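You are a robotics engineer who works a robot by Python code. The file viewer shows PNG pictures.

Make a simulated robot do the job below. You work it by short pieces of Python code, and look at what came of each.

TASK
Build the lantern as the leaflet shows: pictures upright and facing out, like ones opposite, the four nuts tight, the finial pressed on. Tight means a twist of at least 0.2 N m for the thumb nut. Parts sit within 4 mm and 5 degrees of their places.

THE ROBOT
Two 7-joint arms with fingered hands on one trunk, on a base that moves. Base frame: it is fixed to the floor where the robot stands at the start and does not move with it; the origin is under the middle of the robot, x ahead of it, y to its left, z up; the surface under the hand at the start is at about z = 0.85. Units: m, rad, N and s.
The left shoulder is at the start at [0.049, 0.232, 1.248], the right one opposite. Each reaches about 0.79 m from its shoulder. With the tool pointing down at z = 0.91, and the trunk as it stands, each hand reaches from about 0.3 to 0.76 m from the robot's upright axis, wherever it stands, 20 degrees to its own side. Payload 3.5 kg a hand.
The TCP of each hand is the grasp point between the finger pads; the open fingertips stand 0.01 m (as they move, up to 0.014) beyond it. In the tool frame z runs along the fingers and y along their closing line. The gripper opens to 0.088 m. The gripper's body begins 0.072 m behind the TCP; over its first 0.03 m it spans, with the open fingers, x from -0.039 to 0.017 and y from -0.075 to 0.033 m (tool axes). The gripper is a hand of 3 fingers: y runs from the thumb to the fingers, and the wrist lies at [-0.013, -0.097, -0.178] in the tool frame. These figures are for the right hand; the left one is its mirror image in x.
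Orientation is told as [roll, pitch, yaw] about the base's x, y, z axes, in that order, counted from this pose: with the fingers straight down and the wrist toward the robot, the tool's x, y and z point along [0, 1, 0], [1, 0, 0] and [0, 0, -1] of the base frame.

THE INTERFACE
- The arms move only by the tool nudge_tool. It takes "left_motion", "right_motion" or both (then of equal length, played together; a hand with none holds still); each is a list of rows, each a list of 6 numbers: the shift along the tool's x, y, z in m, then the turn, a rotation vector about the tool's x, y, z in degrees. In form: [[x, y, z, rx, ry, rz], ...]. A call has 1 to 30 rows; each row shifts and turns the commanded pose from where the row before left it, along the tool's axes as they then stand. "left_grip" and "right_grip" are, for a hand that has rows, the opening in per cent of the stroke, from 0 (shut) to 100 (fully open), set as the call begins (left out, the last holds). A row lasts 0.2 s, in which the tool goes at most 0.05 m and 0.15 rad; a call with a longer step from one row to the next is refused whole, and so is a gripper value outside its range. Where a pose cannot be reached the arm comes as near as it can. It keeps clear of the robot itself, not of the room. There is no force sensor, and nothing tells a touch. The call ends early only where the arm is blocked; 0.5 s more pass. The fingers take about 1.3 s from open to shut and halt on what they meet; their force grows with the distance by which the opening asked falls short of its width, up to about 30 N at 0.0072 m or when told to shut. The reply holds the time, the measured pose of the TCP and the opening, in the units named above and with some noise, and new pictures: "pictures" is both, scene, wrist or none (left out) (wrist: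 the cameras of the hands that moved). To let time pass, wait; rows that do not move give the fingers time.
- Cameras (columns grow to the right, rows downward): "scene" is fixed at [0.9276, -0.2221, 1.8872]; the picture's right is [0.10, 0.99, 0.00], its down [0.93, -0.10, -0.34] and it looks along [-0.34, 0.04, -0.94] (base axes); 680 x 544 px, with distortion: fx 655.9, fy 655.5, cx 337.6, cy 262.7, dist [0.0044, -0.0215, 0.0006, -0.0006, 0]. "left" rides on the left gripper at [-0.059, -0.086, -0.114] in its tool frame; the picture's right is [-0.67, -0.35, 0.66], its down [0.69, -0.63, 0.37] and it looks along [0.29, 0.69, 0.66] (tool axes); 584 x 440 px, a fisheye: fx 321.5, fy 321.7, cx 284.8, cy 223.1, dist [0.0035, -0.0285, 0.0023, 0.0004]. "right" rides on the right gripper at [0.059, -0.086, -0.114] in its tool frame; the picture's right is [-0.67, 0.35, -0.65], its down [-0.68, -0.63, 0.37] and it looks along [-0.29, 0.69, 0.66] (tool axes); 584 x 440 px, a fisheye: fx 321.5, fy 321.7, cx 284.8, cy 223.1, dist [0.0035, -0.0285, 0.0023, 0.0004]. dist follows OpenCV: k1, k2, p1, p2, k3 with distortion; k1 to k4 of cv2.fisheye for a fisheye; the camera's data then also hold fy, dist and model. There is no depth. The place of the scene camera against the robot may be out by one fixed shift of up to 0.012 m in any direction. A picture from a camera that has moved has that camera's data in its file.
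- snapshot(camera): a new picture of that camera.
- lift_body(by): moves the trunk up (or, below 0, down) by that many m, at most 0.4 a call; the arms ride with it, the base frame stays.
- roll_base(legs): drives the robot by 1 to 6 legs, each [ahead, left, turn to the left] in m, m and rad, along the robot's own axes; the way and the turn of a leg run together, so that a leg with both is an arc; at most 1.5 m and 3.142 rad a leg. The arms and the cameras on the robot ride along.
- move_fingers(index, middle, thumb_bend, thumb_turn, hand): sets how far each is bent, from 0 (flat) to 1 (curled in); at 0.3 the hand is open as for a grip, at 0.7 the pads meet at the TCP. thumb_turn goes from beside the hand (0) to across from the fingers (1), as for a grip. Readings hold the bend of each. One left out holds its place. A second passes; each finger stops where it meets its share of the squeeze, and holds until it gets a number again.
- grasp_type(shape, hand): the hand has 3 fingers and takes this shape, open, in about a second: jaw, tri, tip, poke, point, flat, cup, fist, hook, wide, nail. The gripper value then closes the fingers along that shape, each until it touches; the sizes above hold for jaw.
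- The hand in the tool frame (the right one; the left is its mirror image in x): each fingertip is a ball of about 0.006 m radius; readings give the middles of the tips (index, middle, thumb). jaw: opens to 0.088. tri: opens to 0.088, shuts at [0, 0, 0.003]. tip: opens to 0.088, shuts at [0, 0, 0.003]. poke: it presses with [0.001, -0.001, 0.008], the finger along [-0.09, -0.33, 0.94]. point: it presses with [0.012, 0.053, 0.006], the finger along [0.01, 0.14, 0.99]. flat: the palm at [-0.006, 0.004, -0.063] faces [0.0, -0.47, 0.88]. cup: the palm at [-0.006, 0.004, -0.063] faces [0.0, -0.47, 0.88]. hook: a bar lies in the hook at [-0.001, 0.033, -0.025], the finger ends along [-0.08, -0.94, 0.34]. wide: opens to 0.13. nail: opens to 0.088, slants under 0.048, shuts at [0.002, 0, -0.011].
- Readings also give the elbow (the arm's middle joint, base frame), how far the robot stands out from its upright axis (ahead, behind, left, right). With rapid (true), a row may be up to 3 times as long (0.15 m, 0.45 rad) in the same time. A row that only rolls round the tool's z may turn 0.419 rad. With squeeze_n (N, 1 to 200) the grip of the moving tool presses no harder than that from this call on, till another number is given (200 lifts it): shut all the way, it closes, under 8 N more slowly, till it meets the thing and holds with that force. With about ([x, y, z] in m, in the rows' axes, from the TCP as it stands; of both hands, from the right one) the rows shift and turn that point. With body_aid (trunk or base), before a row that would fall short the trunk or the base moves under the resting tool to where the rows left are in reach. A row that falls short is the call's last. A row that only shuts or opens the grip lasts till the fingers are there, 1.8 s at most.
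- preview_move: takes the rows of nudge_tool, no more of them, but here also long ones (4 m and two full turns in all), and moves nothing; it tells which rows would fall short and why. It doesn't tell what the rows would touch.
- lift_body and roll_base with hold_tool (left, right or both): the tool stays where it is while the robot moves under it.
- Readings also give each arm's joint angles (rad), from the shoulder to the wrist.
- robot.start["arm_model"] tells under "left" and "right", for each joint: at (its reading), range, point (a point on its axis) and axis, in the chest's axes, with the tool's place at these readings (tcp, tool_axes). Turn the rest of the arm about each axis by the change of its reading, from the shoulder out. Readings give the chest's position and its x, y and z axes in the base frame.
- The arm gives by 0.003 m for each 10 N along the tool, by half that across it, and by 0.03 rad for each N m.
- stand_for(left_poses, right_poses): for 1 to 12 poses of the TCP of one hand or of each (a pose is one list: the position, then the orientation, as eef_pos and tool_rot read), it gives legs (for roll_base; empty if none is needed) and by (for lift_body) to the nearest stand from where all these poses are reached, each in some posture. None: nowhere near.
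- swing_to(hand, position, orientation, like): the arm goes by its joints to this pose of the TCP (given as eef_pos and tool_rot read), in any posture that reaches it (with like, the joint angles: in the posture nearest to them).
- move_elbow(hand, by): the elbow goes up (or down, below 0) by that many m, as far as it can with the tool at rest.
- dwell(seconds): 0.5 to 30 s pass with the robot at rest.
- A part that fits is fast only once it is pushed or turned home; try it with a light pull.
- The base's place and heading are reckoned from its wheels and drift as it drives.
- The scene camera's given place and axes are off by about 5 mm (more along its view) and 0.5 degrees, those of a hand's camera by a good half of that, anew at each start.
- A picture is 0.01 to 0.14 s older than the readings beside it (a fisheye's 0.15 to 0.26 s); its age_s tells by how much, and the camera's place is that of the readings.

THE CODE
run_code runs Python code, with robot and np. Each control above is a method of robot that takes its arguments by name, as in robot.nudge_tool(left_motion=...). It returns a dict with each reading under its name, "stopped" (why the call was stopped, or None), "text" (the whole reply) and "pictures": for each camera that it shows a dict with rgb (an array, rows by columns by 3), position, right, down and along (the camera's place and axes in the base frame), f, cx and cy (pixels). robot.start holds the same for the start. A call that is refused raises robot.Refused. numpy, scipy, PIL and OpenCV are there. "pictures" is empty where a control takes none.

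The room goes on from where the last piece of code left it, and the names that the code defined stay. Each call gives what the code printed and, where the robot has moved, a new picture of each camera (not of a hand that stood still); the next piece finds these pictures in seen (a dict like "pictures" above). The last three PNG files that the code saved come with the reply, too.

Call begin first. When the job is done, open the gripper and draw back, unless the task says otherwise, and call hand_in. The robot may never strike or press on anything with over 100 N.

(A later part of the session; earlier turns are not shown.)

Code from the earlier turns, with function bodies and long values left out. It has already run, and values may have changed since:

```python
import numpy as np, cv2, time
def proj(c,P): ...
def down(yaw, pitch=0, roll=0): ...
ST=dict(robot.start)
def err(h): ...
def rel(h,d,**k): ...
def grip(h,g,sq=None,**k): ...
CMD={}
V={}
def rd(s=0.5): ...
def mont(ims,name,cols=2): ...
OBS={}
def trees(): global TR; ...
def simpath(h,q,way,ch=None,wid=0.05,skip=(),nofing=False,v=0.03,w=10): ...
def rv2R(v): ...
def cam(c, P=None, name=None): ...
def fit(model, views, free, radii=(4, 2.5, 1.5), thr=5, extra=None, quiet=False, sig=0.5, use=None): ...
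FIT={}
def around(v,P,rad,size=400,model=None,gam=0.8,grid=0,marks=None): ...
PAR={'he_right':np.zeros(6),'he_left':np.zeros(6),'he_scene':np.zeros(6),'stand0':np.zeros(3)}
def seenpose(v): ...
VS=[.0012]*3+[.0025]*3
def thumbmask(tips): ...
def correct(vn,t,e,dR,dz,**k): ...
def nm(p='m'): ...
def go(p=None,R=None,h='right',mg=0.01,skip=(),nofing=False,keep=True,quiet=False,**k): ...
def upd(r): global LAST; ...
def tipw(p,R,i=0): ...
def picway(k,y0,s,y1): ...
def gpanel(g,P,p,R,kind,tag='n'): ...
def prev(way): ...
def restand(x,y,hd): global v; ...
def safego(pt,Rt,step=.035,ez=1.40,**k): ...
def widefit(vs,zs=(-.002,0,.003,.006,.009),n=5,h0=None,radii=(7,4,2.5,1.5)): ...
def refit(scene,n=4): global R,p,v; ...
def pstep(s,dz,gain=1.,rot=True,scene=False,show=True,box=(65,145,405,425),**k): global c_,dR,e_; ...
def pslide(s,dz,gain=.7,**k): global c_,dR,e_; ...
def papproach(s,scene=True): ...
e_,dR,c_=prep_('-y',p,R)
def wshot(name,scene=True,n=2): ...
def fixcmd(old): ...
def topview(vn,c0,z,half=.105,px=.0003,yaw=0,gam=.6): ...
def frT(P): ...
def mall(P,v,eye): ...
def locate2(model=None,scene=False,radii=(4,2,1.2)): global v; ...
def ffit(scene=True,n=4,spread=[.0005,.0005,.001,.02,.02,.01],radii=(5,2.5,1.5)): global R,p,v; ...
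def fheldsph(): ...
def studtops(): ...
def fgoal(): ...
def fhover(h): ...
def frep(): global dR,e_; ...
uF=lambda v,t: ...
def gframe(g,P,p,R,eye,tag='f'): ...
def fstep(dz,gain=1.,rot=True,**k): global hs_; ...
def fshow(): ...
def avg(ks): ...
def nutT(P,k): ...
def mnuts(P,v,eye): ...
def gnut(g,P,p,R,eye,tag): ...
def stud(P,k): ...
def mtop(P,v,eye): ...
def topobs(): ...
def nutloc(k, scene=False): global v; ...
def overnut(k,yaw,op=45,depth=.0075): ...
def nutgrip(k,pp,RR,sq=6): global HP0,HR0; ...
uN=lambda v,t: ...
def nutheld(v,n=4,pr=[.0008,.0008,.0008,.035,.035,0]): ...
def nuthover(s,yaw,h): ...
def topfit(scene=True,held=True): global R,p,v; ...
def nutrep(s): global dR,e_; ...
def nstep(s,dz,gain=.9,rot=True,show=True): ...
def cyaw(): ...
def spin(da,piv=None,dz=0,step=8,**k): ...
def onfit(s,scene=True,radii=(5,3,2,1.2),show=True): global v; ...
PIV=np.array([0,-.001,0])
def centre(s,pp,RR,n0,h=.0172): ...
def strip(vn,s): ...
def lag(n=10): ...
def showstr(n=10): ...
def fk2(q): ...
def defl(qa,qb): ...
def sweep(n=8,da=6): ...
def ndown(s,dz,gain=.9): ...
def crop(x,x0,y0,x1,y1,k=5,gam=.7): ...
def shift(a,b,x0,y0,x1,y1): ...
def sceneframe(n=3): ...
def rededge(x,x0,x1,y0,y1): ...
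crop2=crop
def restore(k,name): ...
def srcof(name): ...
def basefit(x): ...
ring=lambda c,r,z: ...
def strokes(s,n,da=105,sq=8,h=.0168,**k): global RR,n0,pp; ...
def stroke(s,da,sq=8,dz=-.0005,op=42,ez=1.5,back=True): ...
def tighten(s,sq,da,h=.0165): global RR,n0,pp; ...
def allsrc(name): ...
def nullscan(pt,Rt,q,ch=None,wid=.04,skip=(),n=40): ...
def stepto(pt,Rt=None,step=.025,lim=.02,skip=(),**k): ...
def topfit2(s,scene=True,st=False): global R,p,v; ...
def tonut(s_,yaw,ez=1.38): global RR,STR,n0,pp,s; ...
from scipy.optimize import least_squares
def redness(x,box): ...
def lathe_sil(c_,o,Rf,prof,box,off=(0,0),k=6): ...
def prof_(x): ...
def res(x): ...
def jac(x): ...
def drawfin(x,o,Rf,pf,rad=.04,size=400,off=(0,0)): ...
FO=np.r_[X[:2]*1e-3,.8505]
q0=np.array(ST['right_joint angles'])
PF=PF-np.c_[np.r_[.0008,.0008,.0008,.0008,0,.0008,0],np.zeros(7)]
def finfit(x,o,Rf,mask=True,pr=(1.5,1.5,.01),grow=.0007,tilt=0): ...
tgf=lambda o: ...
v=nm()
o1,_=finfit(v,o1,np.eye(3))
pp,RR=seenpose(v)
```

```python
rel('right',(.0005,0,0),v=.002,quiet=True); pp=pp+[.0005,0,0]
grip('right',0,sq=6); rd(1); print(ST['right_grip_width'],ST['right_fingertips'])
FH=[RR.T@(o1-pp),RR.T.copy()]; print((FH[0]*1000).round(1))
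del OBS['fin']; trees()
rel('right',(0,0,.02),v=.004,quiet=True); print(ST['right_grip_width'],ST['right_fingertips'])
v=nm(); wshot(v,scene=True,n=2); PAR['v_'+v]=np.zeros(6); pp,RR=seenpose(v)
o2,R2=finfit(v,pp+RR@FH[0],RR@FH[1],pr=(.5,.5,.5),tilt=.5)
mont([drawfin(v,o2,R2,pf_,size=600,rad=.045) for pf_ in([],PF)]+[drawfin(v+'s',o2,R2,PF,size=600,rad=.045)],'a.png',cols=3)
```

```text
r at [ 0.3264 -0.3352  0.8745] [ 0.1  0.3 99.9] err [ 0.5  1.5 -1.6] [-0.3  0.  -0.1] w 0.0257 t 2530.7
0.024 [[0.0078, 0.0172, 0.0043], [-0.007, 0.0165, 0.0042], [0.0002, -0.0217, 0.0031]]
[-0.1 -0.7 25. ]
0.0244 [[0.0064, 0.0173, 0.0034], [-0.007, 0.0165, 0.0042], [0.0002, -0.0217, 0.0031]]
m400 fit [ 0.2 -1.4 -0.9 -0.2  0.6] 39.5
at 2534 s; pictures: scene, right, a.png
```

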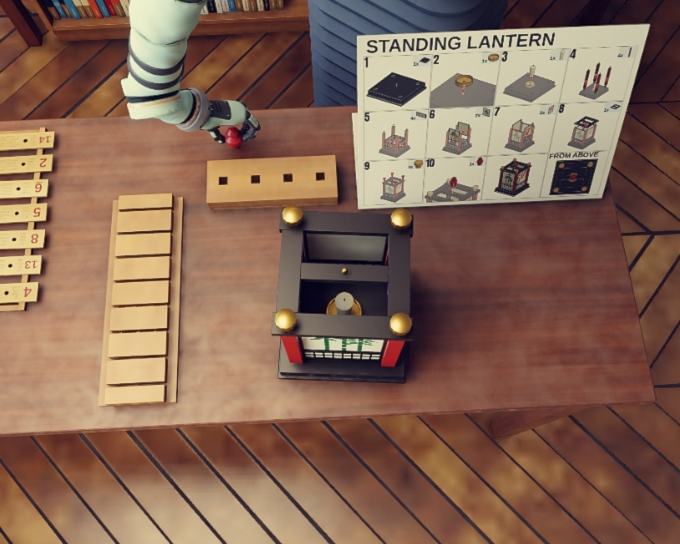

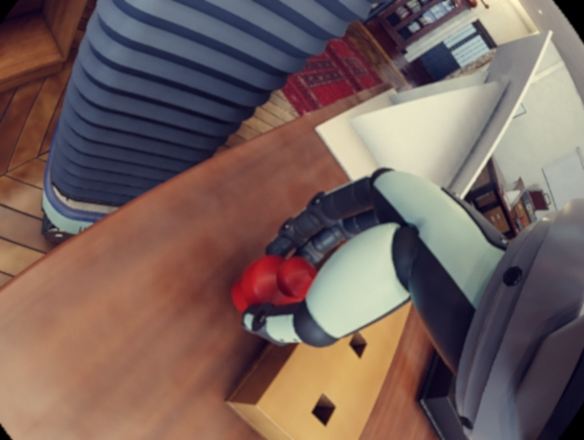

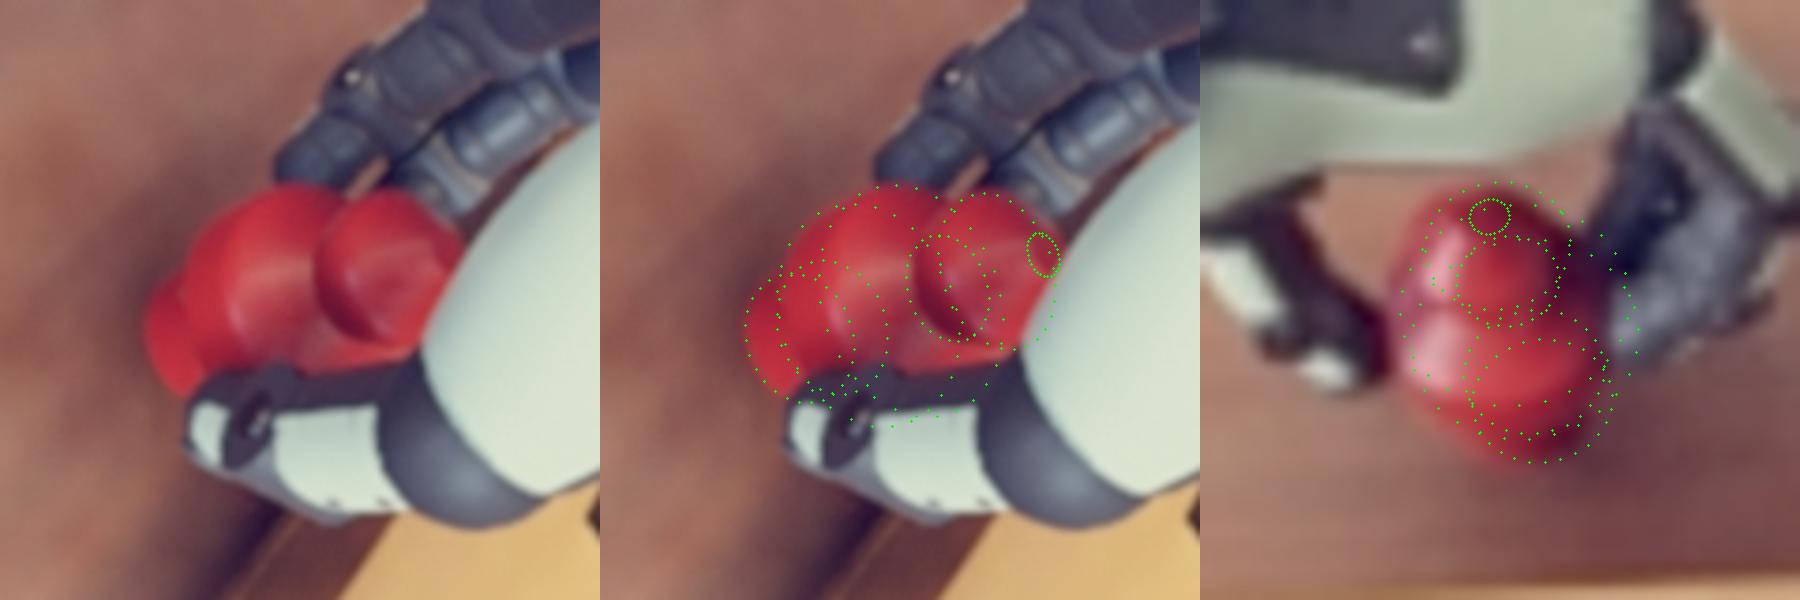

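```python
FH=[RR.T@(o2-pp),RR.T@R2]; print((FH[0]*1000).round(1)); print(allsrc('gframe')); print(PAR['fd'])
safego(np.array([.36,-.34,1.02]),down(100),step=.05,ez=1.2); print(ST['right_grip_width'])
safego(np.array([.47,-.28,1.18]),down(100),step=.05,ez=1.35); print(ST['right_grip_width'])
pinf=lambda z=0: frT(PAR)[0]+frT(PAR)[1]@np.array([0,0,PAR['fd'][4]+z])
Rt=down(110); pt=pinf(.012+.022)-Rt@FH[0]
safego(pt+[0,0,.03],Rt,step=.05,ez=1.38); go(pt,v=.006)
def finrep(scene=True,tilt=1.,pr=(.5,.5,.5)):
    global v,pp,RR,o2,R2,e_,FH
    v=nm(); wshot(v,scene=scene,n=3); vs=[v]+[v+'s']*scene; V[v]['polys']=V[v]['polys']+[[(226,245),(320,245),(320,320),(226,320)]]
    fit(mtop,vs,{'fr':[.001,.001,0,0,0,.008],'v_'+v:VS},radii=(6,4,2,1.2),quiet=True,use=lambda v,t:t[:2]=='fo'); pp,RR=seenpose(v)
    print(v,'frame',(PAR['fr'][[0,1,5]]*1000).round(1),len(FIT[v][1]),np.median(np.abs(FIT[v][1])).round(2),'seen-read',((pp-ST['right_eef_pos'])*1000).round(1))
    o2,R2=finfit(v,pp+RR@FH[0],RR@FH[1],pr=pr,tilt=tilt); e_=o2-pinf()
    print('foot-pinbase',(e_*1000).round(1),'axis lean',np.degrees(R2[:2,2]).round(1),'err',err('right')[0].round(1),'w',ST['right_grip_width'])
    mont([drawfin(x,o2,R2,pf_,size=550,rad=.055) for x in vs for pf_ in([],np.r_[PF,[[.0035,-e_[2]],[.0035,-e_[2]+.012]]])],'a.png',cols=2)
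finrep()
```

```text
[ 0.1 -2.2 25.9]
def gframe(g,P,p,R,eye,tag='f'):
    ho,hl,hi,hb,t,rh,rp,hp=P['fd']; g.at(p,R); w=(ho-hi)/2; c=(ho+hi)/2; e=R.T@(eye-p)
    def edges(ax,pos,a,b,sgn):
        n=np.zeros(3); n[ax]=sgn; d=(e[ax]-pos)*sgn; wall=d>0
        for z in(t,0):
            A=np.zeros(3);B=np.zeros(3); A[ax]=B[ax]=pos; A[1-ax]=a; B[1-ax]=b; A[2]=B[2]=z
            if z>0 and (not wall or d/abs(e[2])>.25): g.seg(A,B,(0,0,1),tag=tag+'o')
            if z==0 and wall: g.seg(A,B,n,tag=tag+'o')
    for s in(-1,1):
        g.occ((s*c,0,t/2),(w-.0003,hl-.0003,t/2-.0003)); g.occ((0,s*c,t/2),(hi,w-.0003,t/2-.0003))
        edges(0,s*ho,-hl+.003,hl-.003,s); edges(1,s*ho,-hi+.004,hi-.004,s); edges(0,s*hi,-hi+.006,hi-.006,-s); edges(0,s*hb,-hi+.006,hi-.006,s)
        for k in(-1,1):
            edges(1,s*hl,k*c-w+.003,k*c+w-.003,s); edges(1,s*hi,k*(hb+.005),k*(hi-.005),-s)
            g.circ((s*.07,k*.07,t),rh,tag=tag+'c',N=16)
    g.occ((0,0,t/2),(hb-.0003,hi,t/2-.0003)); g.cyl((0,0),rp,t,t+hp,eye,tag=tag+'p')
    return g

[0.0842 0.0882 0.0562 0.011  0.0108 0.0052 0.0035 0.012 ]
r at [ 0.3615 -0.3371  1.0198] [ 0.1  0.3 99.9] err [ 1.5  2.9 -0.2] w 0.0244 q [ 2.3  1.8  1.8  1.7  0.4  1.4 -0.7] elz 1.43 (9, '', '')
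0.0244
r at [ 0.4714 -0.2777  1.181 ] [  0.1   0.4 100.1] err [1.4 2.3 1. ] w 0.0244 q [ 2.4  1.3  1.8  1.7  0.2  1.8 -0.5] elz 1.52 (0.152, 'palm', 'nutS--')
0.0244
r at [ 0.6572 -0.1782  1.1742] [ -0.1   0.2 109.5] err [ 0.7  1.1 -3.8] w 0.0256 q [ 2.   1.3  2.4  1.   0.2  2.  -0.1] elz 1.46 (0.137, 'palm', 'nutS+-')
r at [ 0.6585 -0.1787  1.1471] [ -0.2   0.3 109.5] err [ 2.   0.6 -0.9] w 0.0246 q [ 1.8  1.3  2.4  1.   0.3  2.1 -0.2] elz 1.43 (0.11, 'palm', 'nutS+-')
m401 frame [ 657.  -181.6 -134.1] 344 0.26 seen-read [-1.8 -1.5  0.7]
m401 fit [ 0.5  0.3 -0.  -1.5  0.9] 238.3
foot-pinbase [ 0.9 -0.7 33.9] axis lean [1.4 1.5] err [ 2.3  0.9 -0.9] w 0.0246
at 2550 s; pictures: scene, right, a.png
```

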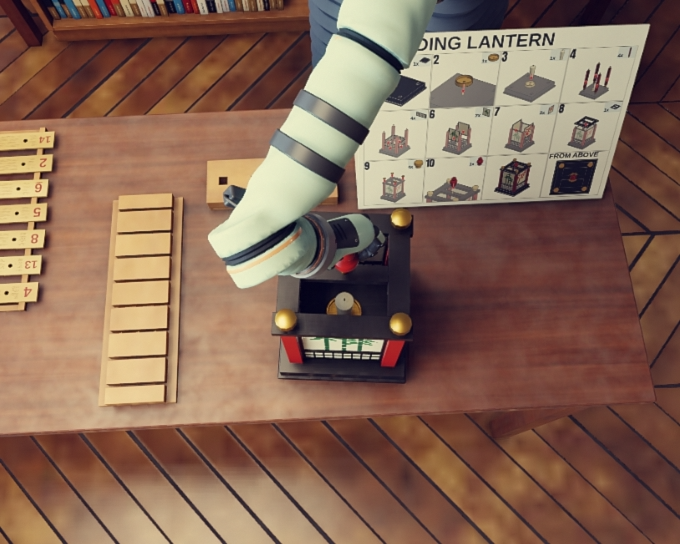

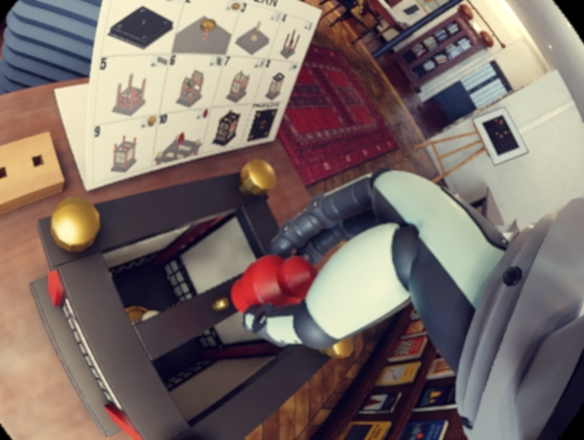

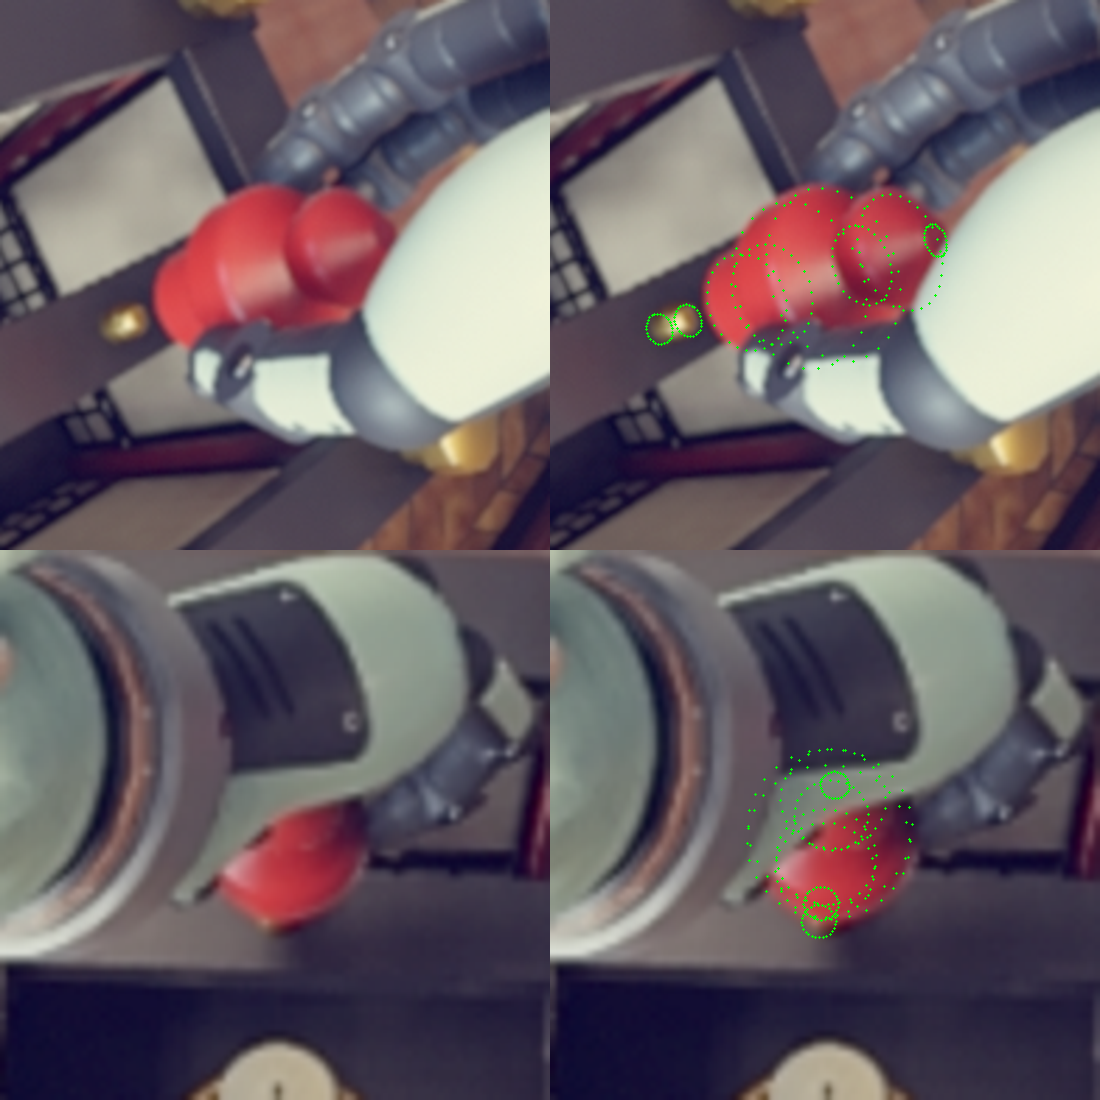

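```python
def finstep(dz,gain=.8,rot=0.):
    global FH
    FH=[RR.T@(o2-pp),RR.T@R2]
    dR_=rv2R(np.cross(R2[:,2],frT(PAR)[1][:,2])*rot)
    correct(v,o2,e_*gain,dR_,dz,quiet=True,v=.002,w=1); finrep(tilt=.5,pr=(.3,.3,.3))
finstep(-.010,rot=.7); finstep(-.007)
```

```text
m402 frame [ 657.1 -181.6 -133.2] 344 0.29 seen-read [-1.  -1.1  1.6]
m402 fit [ 0.3 -0.   0.1 -0.3  0.2] 205.8
foot-pinbase [ 0.4 -0.2 24.4] axis lean [0.7 1. ] err [ 1.6  0.7 -1.3] w 0.0246
m403 frame [ 657.1 -181.5 -133. ] 339 0.28 seen-read [-3.3 -1.3  0.9]
m403 fit [ 0.1  0.1  0.1 -0.3  0.1] 193.8
foot-pinbase [-0.2 -0.3 16.6] axis lean [0.7 1.3] err [ 3.5  0.7 -1.4] w 0.0246
at 2553 s; pictures: scene, right, a.png
```

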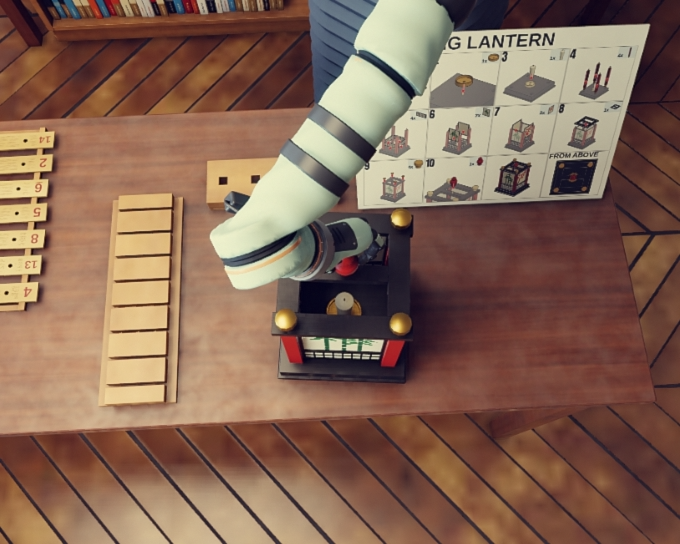

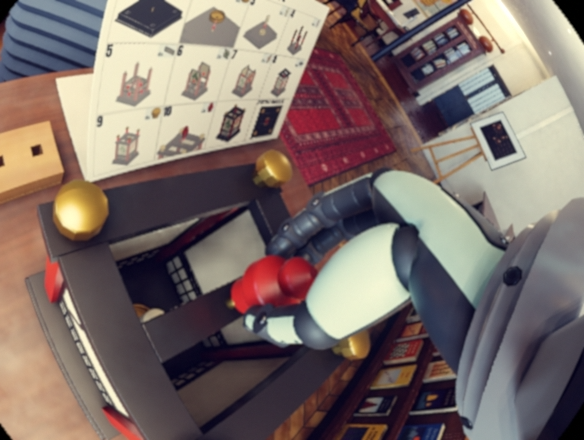

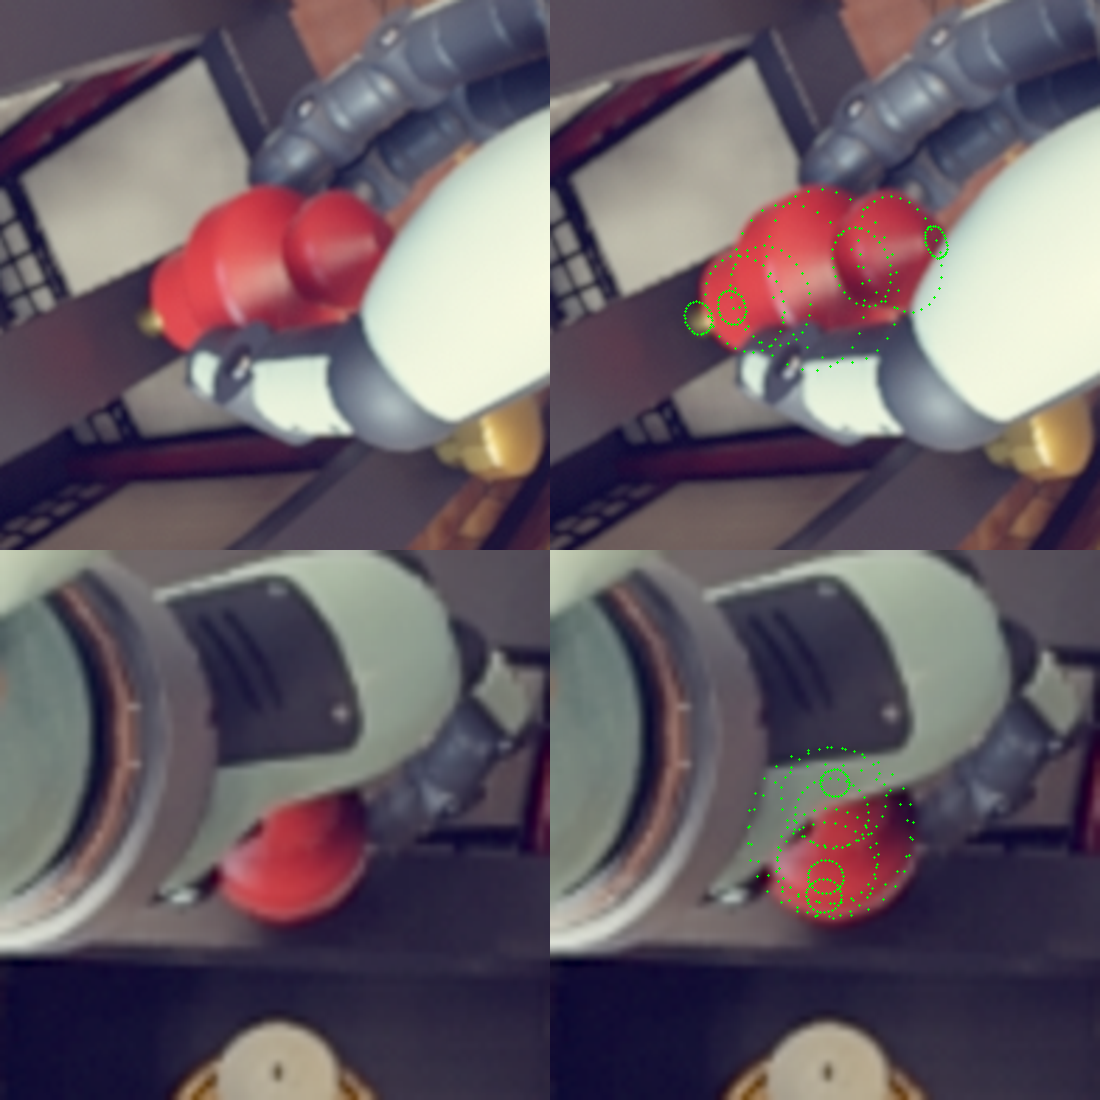

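```python
for i in range(6):
    finstep(-.0025,gain=0)
    if err('right')[0][2]>.9: break
```

```text
m404 frame [ 657.1 -181.5 -133.3] 328 0.26 seen-read [-1.6 -1.4  0.8]
m404 fit [-0.  -0.  -0.1 -0.3  0. ] 197.8
foot-pinbase [ 0.2 -0.9 14.2] axis lean [0.7 1.5] err [ 2.3  0.2 -1.2] w 0.0246
m405 frame [ 657.1 -181.5 -133.4] 322 0.24 seen-read [-0.2 -1.9  0.7]
m405 fit [ 0.  -0.   0.  -0.2  0.1] 197.9
foot-pinbase [-0.  -0.8 12. ] axis lean [0.8 1.7] err [ 0.7  0.9 -0.8] w 0.0246
m406 frame [ 657.1 -181.6 -133.7] 326 0.29 seen-read [-1.1 -1.   1.8]
m406 fit [-0.3 -0.1 -0.2 -0.5  0.1] 189.5
foot-pinbase [-0.5 -0.7  9.8] axis lean [0.8 2.2] err [ 1.5  0.5 -1.4] w 0.0246
m407 frame [ 657.1 -181.6 -133.5] 121 0.19 seen-read [-3.1 -1.1 -2.3]
m407 fit [-0.2  0.2  0.4 -0.8 -0.5] 213.6
foot-pinbase [-1.  -0.4  4.7] axis lean [0.5 3.3] err [ 3.   1.  -0.3] w 0.0219
m408 frame [ 657.1 -181.5 -133.9] 358 0.29 seen-read [-1.2 -2.   0.7]
m408 fit [-0.2 -0.  -0.1 -0.4 -0.4] 204.7
foot-pinbase [ 0.1 -0.8  5.1] axis lean [-0.   3.5] err [ 2.2  1.6 -0.4] w 0.0214
m409 frame [ 657.1 -181.5 -133.8] 362 0.22 seen-read [-1.4 -1.6  1.5]
m409 fit [-0.1 -0.  -0.1 -0.   0.1] 183.3
foot-pinbase [ 0.4 -1.1  2.1] axis lean [0.1 3.4] err [ 2.9  1.  -1.6] w 0.0214
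at 2561 s; pictures: scene, right, a.png
```

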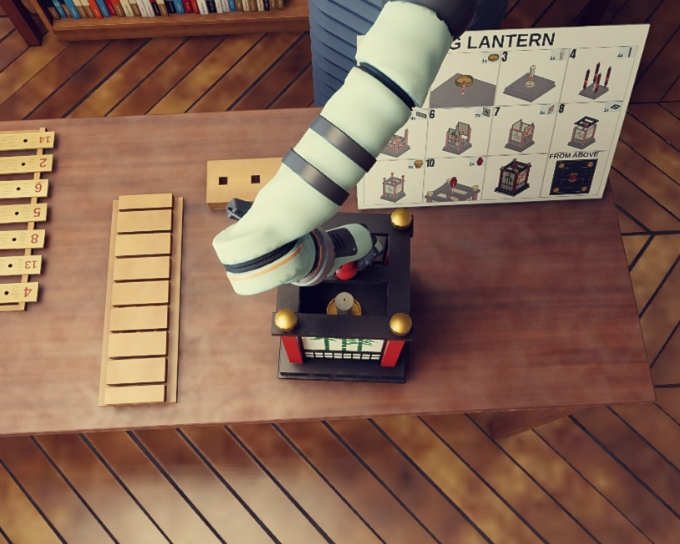

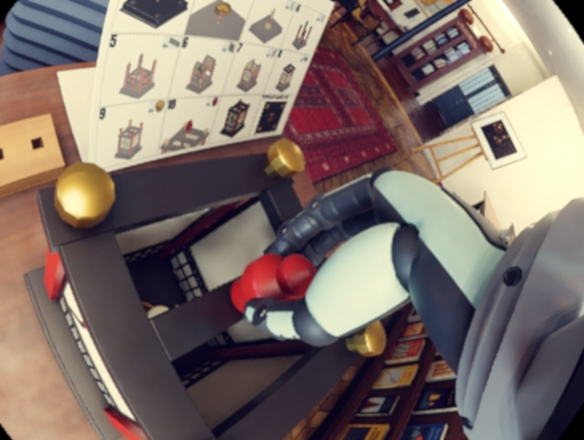

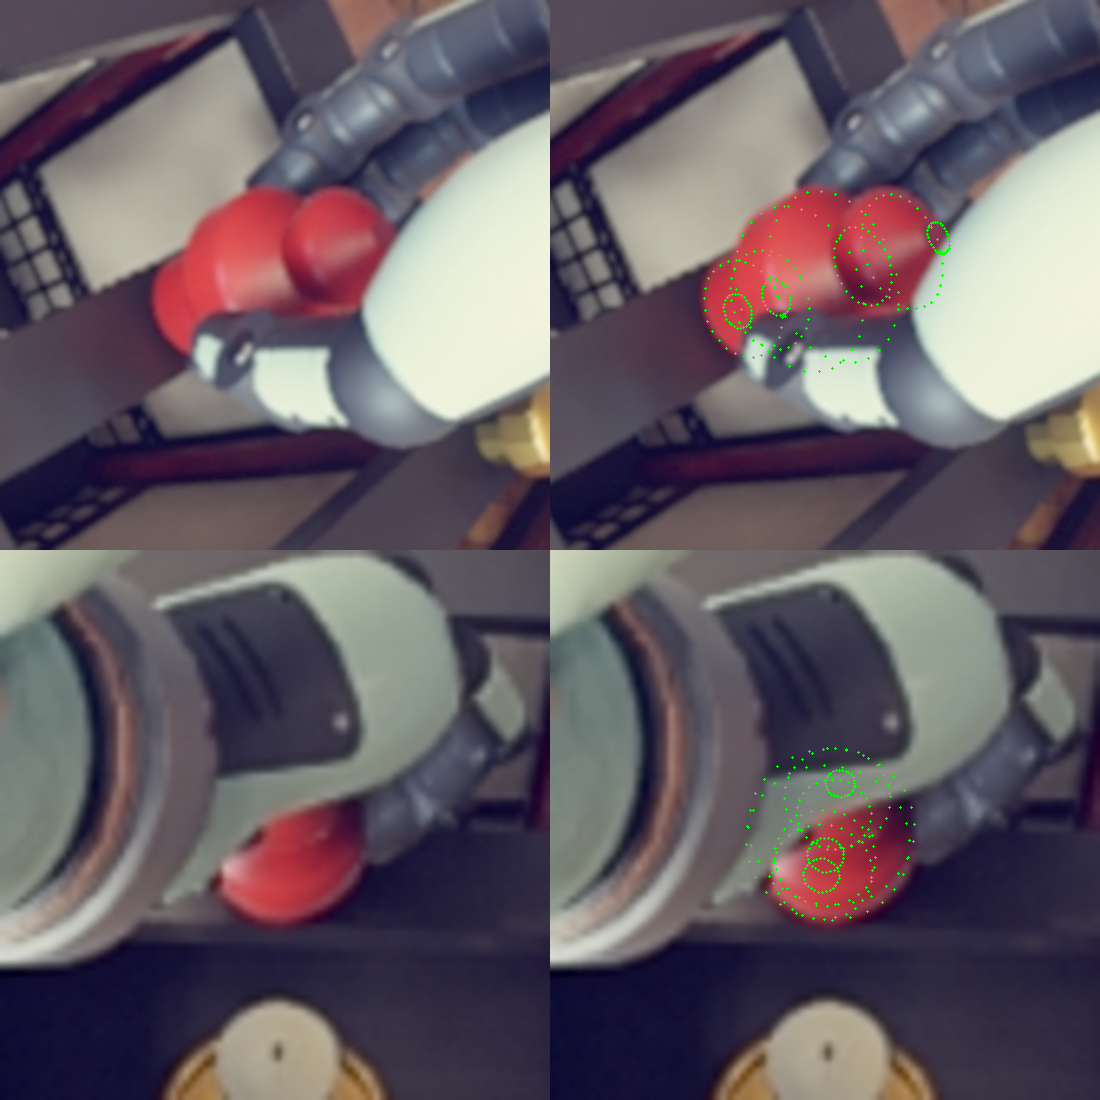

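```python
for x in ('m403','m406','m407','m408','m409'): print(x,(np.array(V[x]['tips'])*1000).round(1).tolist())
for i in range(3):
    finstep(-.0015,gain=0); print(ST['right_fingertips'])
    if err('right')[0][2]>.9: break
mont([crop2(x,222,240,332,350,4,.7) for x in ('m403','m406','m407','m408','m409',v)],'b.png',cols=3)
```

```text
m403 [[7.4, 17.2, 3.0], [-7.7, 17.2, 4.6], [0.1, -22.0, 2.1]]
m406 [[7.4, 17.2, 3.0], [-7.7, 17.2, 4.6], [1.4, -21.6, 2.5]]
m407 [[6.7, 15.1, 2.6], [-7.9, 14.2, 4.1], [1.2, -18.5, 2.9]]
m408 [[6.5, 14.1, 3.4], [-8.2, 14.1, 2.8], [1.2, -18.5, 2.9]]
m409 [[6.5, 14.1, 3.4], [-8.2, 14.1, 2.8], [2.3, -17.9, 1.9]]
m410 frame [ 657.1 -181.5 -133.5] 361 0.23 seen-read [-1.2 -1.2  0.4]
m410 fit [ 0.   0.   0.1 -0.2 -0.3] 179.0
foot-pinbase [ 0.2 -1.   1.5] axis lean [-0.2  3.7] err [2.4 0.8 0.3] w 0.0214
[[0.0065, 0.0141, 0.0034], [-0.0082, 0.0141, 0.0028], [0.0023, -0.0179, 0.0019]]
m411 frame [ 657.  -181.5 -134.3] 350 0.26 seen-read [-1.4 -2.1  1.9]
m411 fit [ 0.6 -0.  -0.1  0.4  0.7] 202.1
foot-pinbase [ 0.3 -1.2 -0. ] axis lean [0.5 3.3] err [ 2.2  1.4 -1.1] w 0.0214
[[0.0065, 0.0141, 0.0034], [-0.0082, 0.0141, 0.0028], [0.0001, -0.019, 0.0018]]
m412 frame [ 657.  -181.4 -134. ] 352 0.26 seen-read [-1.  -1.2  0.8]
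m412 fit [ 0.1  0.3  0.2  0.  -0. ] 198.6
foot-pinbase [ 0.4 -1.1 -0.3] axis lean [0.4 3.3] err [1.8 0.3 1.1] w 0.0219
[[0.0074, 0.0129, 0.0025], [-0.0082, 0.0141, 0.0028], [0.0001, -0.019, 0.0018]]
at 2563 s; pictures: scene, a.png, b.png
```

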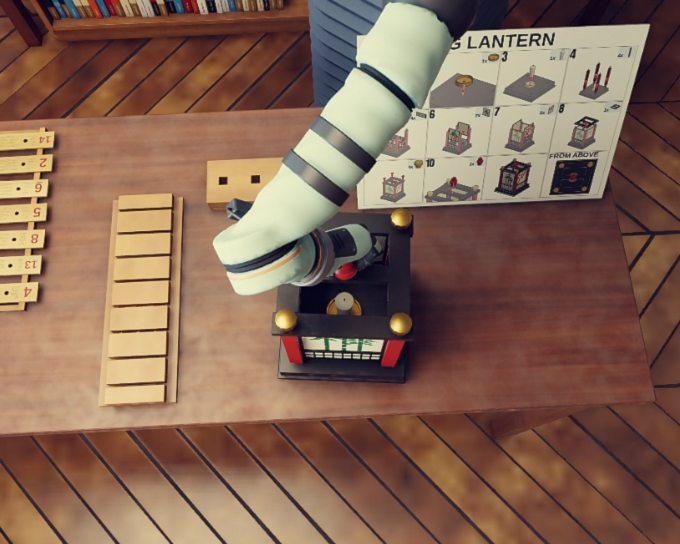

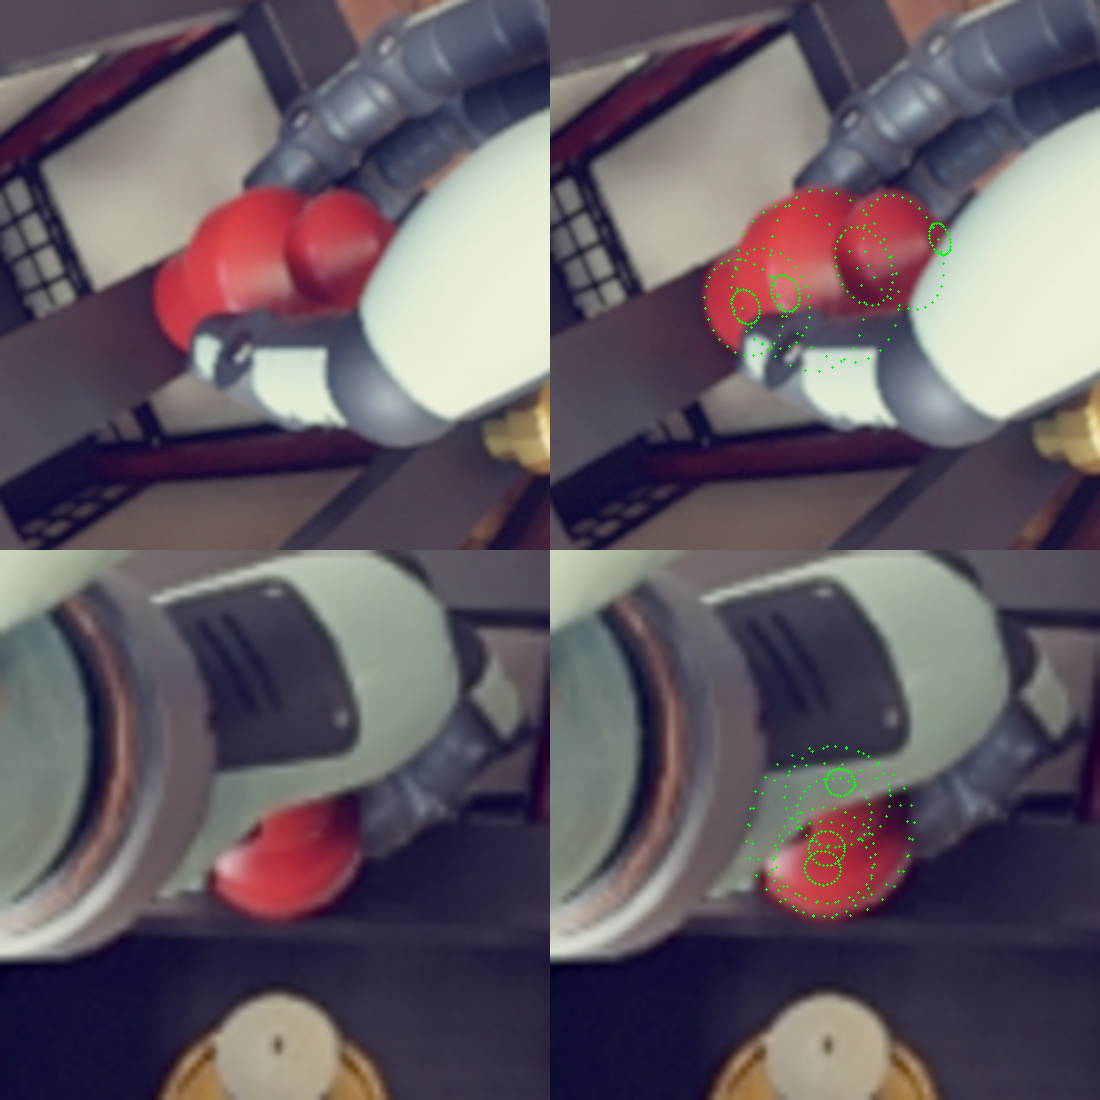

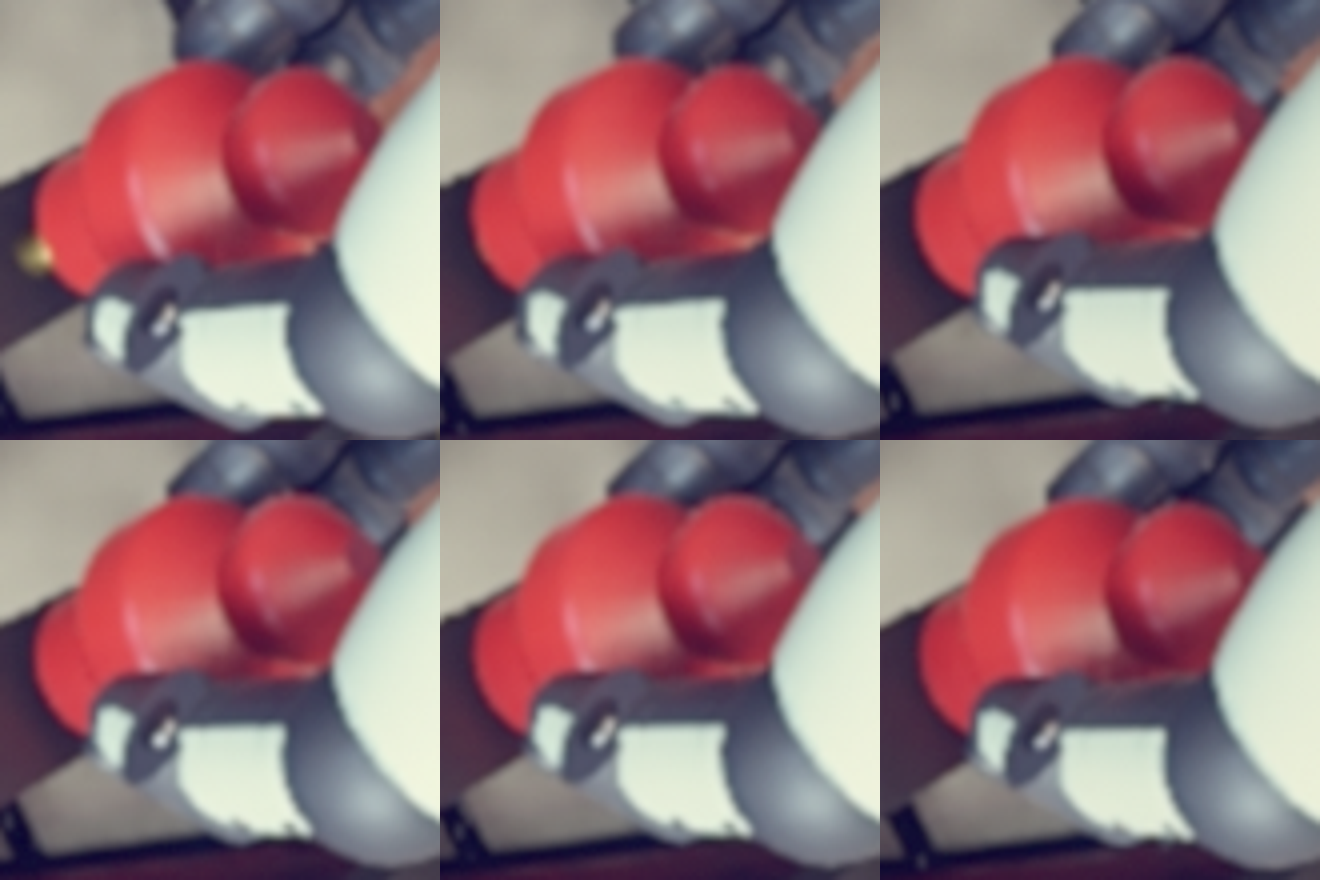

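```python
rel('right',(0,0,.0015),v=.002,quiet=True); grip('right',58,quiet=True); rd(.5)
FH=[RR.T@(pinf()-pp),RR.T]
finrep(tilt=1,pr=(.5,.5,1)); FW=[v]
rel('right',(0,0,.04),v=.006,quiet=True); a,b=CMD['right']; FH=[b.T@(pinf()-a-(np.array(ST['right_eef_pos'])-a)),b.T]
v=nm(); wshot(v,scene=True,n=3); FW.append(v)
fit(mtop,[v,v+'s'],{'fr':[.001,.001,0,0,0,.008],'v_'+v:VS},radii=(6,4,2,1.2),quiet=True,use=lambda v,t:t[:2]=='fo')
o2,R2=finfit(v,pinf(),np.eye(3),pr=(.3,.3,1),tilt=1); print(((o2-pinf())*1000).round(1),np.degrees(R2[:2,2]).round(1))
mont([drawfin(x,pinf(),np.eye(3),pf_,size=550,rad=.045) for x in FW for pf_ in([],PF)],'a.png',cols=2)
```

```text
m413 frame [ 657.1 -181.5 -134.2] 342 0.26 seen-read [-1.  -1.3  0.7]
m413 fit [ 0.3  1.3 -2.4 -3.   0.2] 183.9
foot-pinbase [ 0.6  0.6 -2.1] axis lean [0.2 3. ] err [ 2.2  0.8 -0.1] w 0.0496
m414 fit [ 0.2  0.6 -1.5 -1.9 -0.4] 249.9
[ 0.3 -0.2 -1.5] [-0.4  1.9]
at 2569 s; pictures: scene, right, a.png
```

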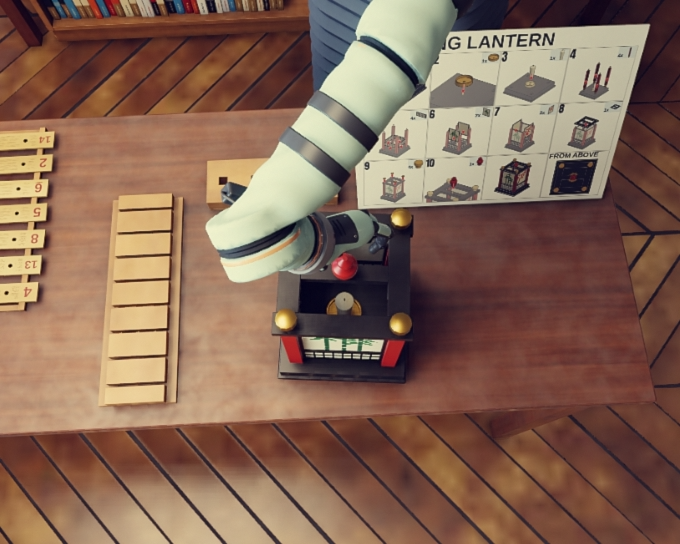

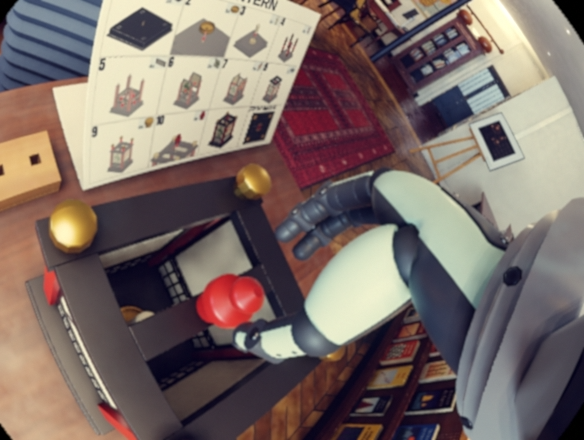

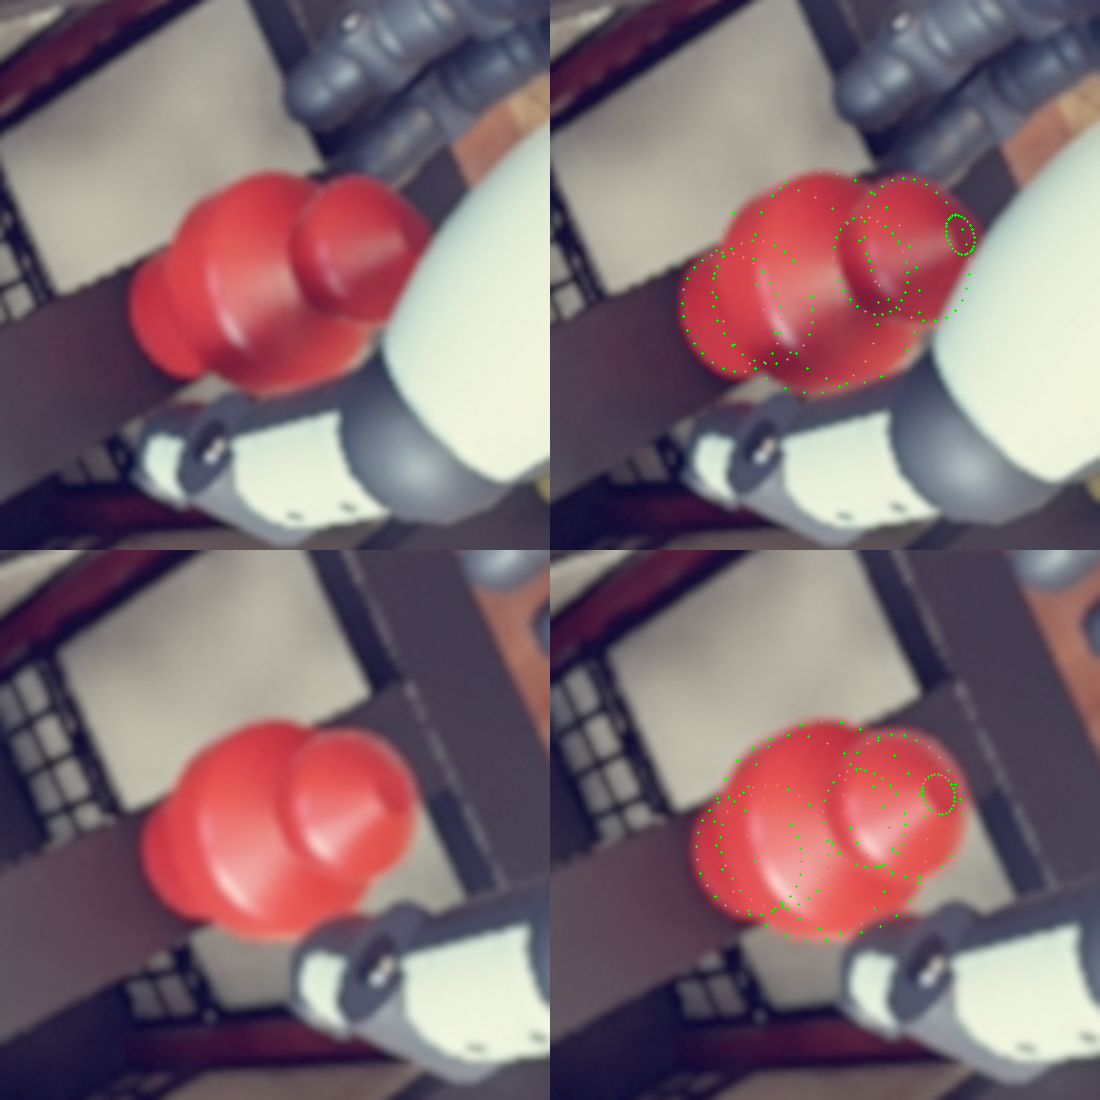

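```python
rel('right',(0,0,.025),v=.008,quiet=True)
upd(robot.grasp_type(shape='poke',hand='right')); print(ST['right_fingertips'],ST['right_eef_pos'])
tip=np.array(ST['right_fingertips'][0]); FT=pinf(.050)
def poserep():
    global v,pp,RR
    v=nm(); wshot(v,scene=True,n=2); V[v]['polys']=V[v]['polys']+[[(200,235),(330,235),(330,330),(200,330)]]
    fit(mtop,[v,v+'s'],{'fr':[.001,.001,0,0,0,.008],'v_'+v:VS},radii=(6,4,2,1.2),quiet=True,use=lambda v,t:t[:2]=='fo'); pp,RR=seenpose(v)
    d=pp+RR@np.array(ST['right_fingertips'][0])-[0,0,.006]-pinf(.05)
    print(v,'frame',(PAR['fr'][[0,1,5]]*1000).round(1),len(FIT[v][1]),np.median(np.abs(FIT[v][1])).round(2),'tip-top',(d*1000).round(1),'err',err('right')[0].round(1),ST['right_fingertips'][0]); return d
d=poserep(); rel('right',-d+[0,0,.006],v=.005,quiet=True); d=poserep()
mont([around(x,pinf(.045),.04,size=600,gam=.7,marks=[pinf(.05),pp+RR@np.array(ST['right_fingertips'][0])]) for x in (v,v+'s')],'a.png',cols=2)
```

```text
[[0.0013, 0.0057, 0.0035], [-0.0079, -0.0014, -0.0366], [0.0087, 0.0016, -0.0317]] [0.6559, -0.1777, 1.176]
m415 frame [ 657.  -181.6 -134.2] 327 0.24 tip-top [-3.3  3.3 31.6] err [ 0.9  1.4 -2. ] [0.0019, 0.0012, 0.0027]
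m416 frame [ 657.  -181.5 -133.8] 331 0.24 tip-top [ 0.1 -0.8  6.8] err [ 2.8  0.1 -1.1] [0.0023, 0.0011, 0.0021]
at 2574 s; pictures: scene, right, a.png
```

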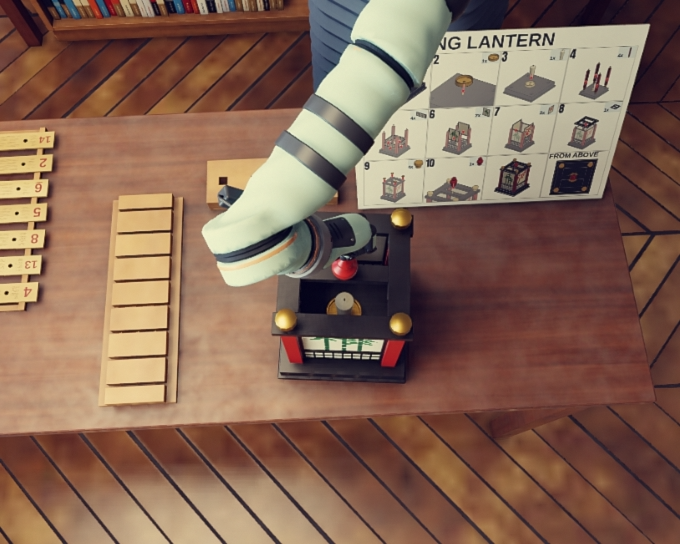

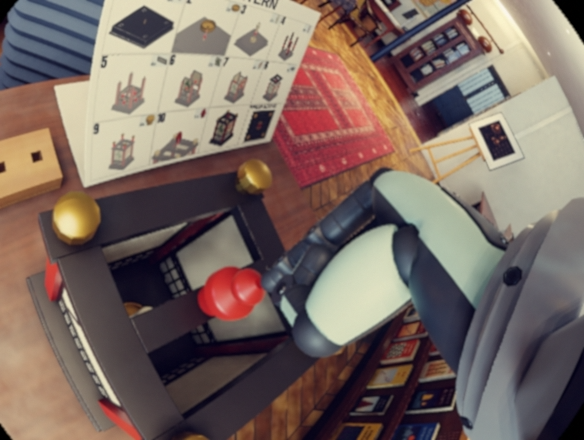

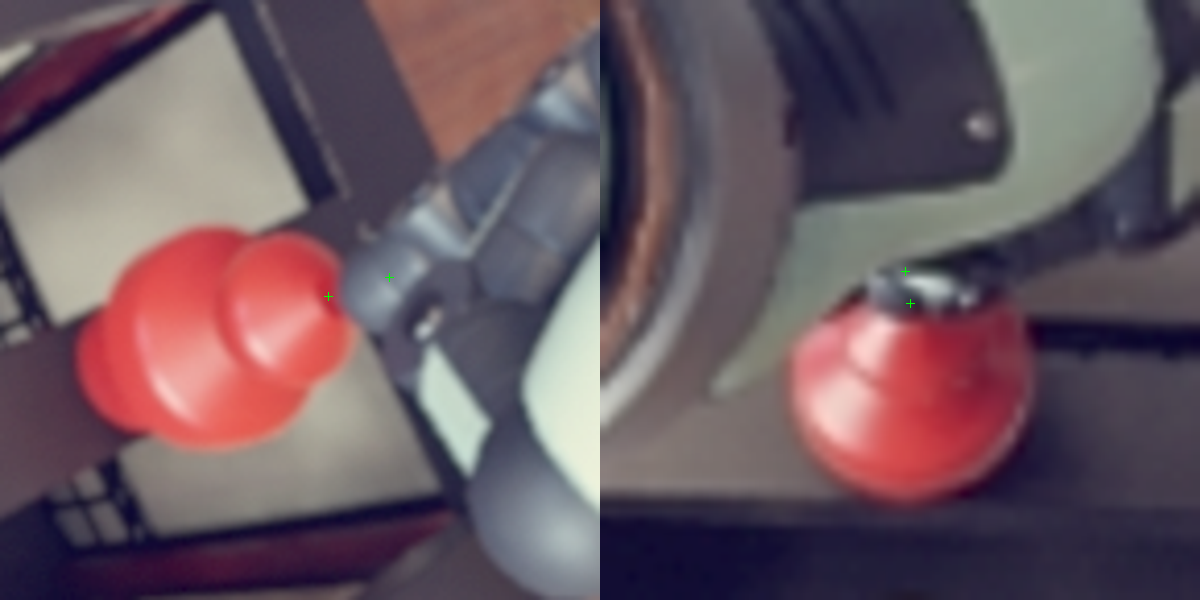

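```python
rel('right',(-.0004,.0005,-.006),v=.002,quiet=True); d=poserep(); PV=[v]
for i in range(8):
    rel('right',(0,0,-.0018),v=.002,quiet=True); d=poserep(); PV.append(v)
    if err('right')[0][2]>5.5 or np.hypot(*d[:2])>.0035: break
mont([around(x,pinf(.035),.04,size=400,gam=.7,marks=[pinf(.05),pinf(0)]) for x in (PV[0],PV[len(PV)//2],PV[-1],PV[0]+'s',PV[len(PV)//2]+'s',PV[-1]+'s')],'a.png',cols=3)
```

```text
m417 frame [ 657.  -181.5 -132.8] 331 0.24 tip-top [-0.4  0.5  1.5] err [1.1 2.3 0.6] [0.0016, 0.0004, 0.0027]
m418 frame [ 657.1 -181.5 -133.1] 328 0.24 tip-top [-1.8  1.2  0.2] err [0.2 1.8 0.7] [0.0017, 0.0013, 0.0027]
m419 frame [ 657.  -181.5 -133.9] 324 0.23 tip-top [-1.4  0.4 -0.3] err [-0.9  3.6  3.2] [0.0017, 0.0, 0.0027]
m420 frame [ 657.  -181.5 -134.2] 327 0.23 tip-top [-1.5  0.7 -0.4] err [-1.   3.8  5. ] [0.0017, 0.0, 0.0027]
m421 frame [ 657.  -181.5 -132.8] 332 0.27 tip-top [-2.3  1.7  0.1] err [-0.6  3.8  5.3] [0.0023, 0.0002, 0.0017]
m422 frame [ 657.  -181.5 -133.1] 329 0.29 tip-top [-1.7  1.   0.1] err [-0.8  4.   6.7] [0.0018, -0.001, 0.0016]
at 2581 s; pictures: scene, right, left, a.png
```

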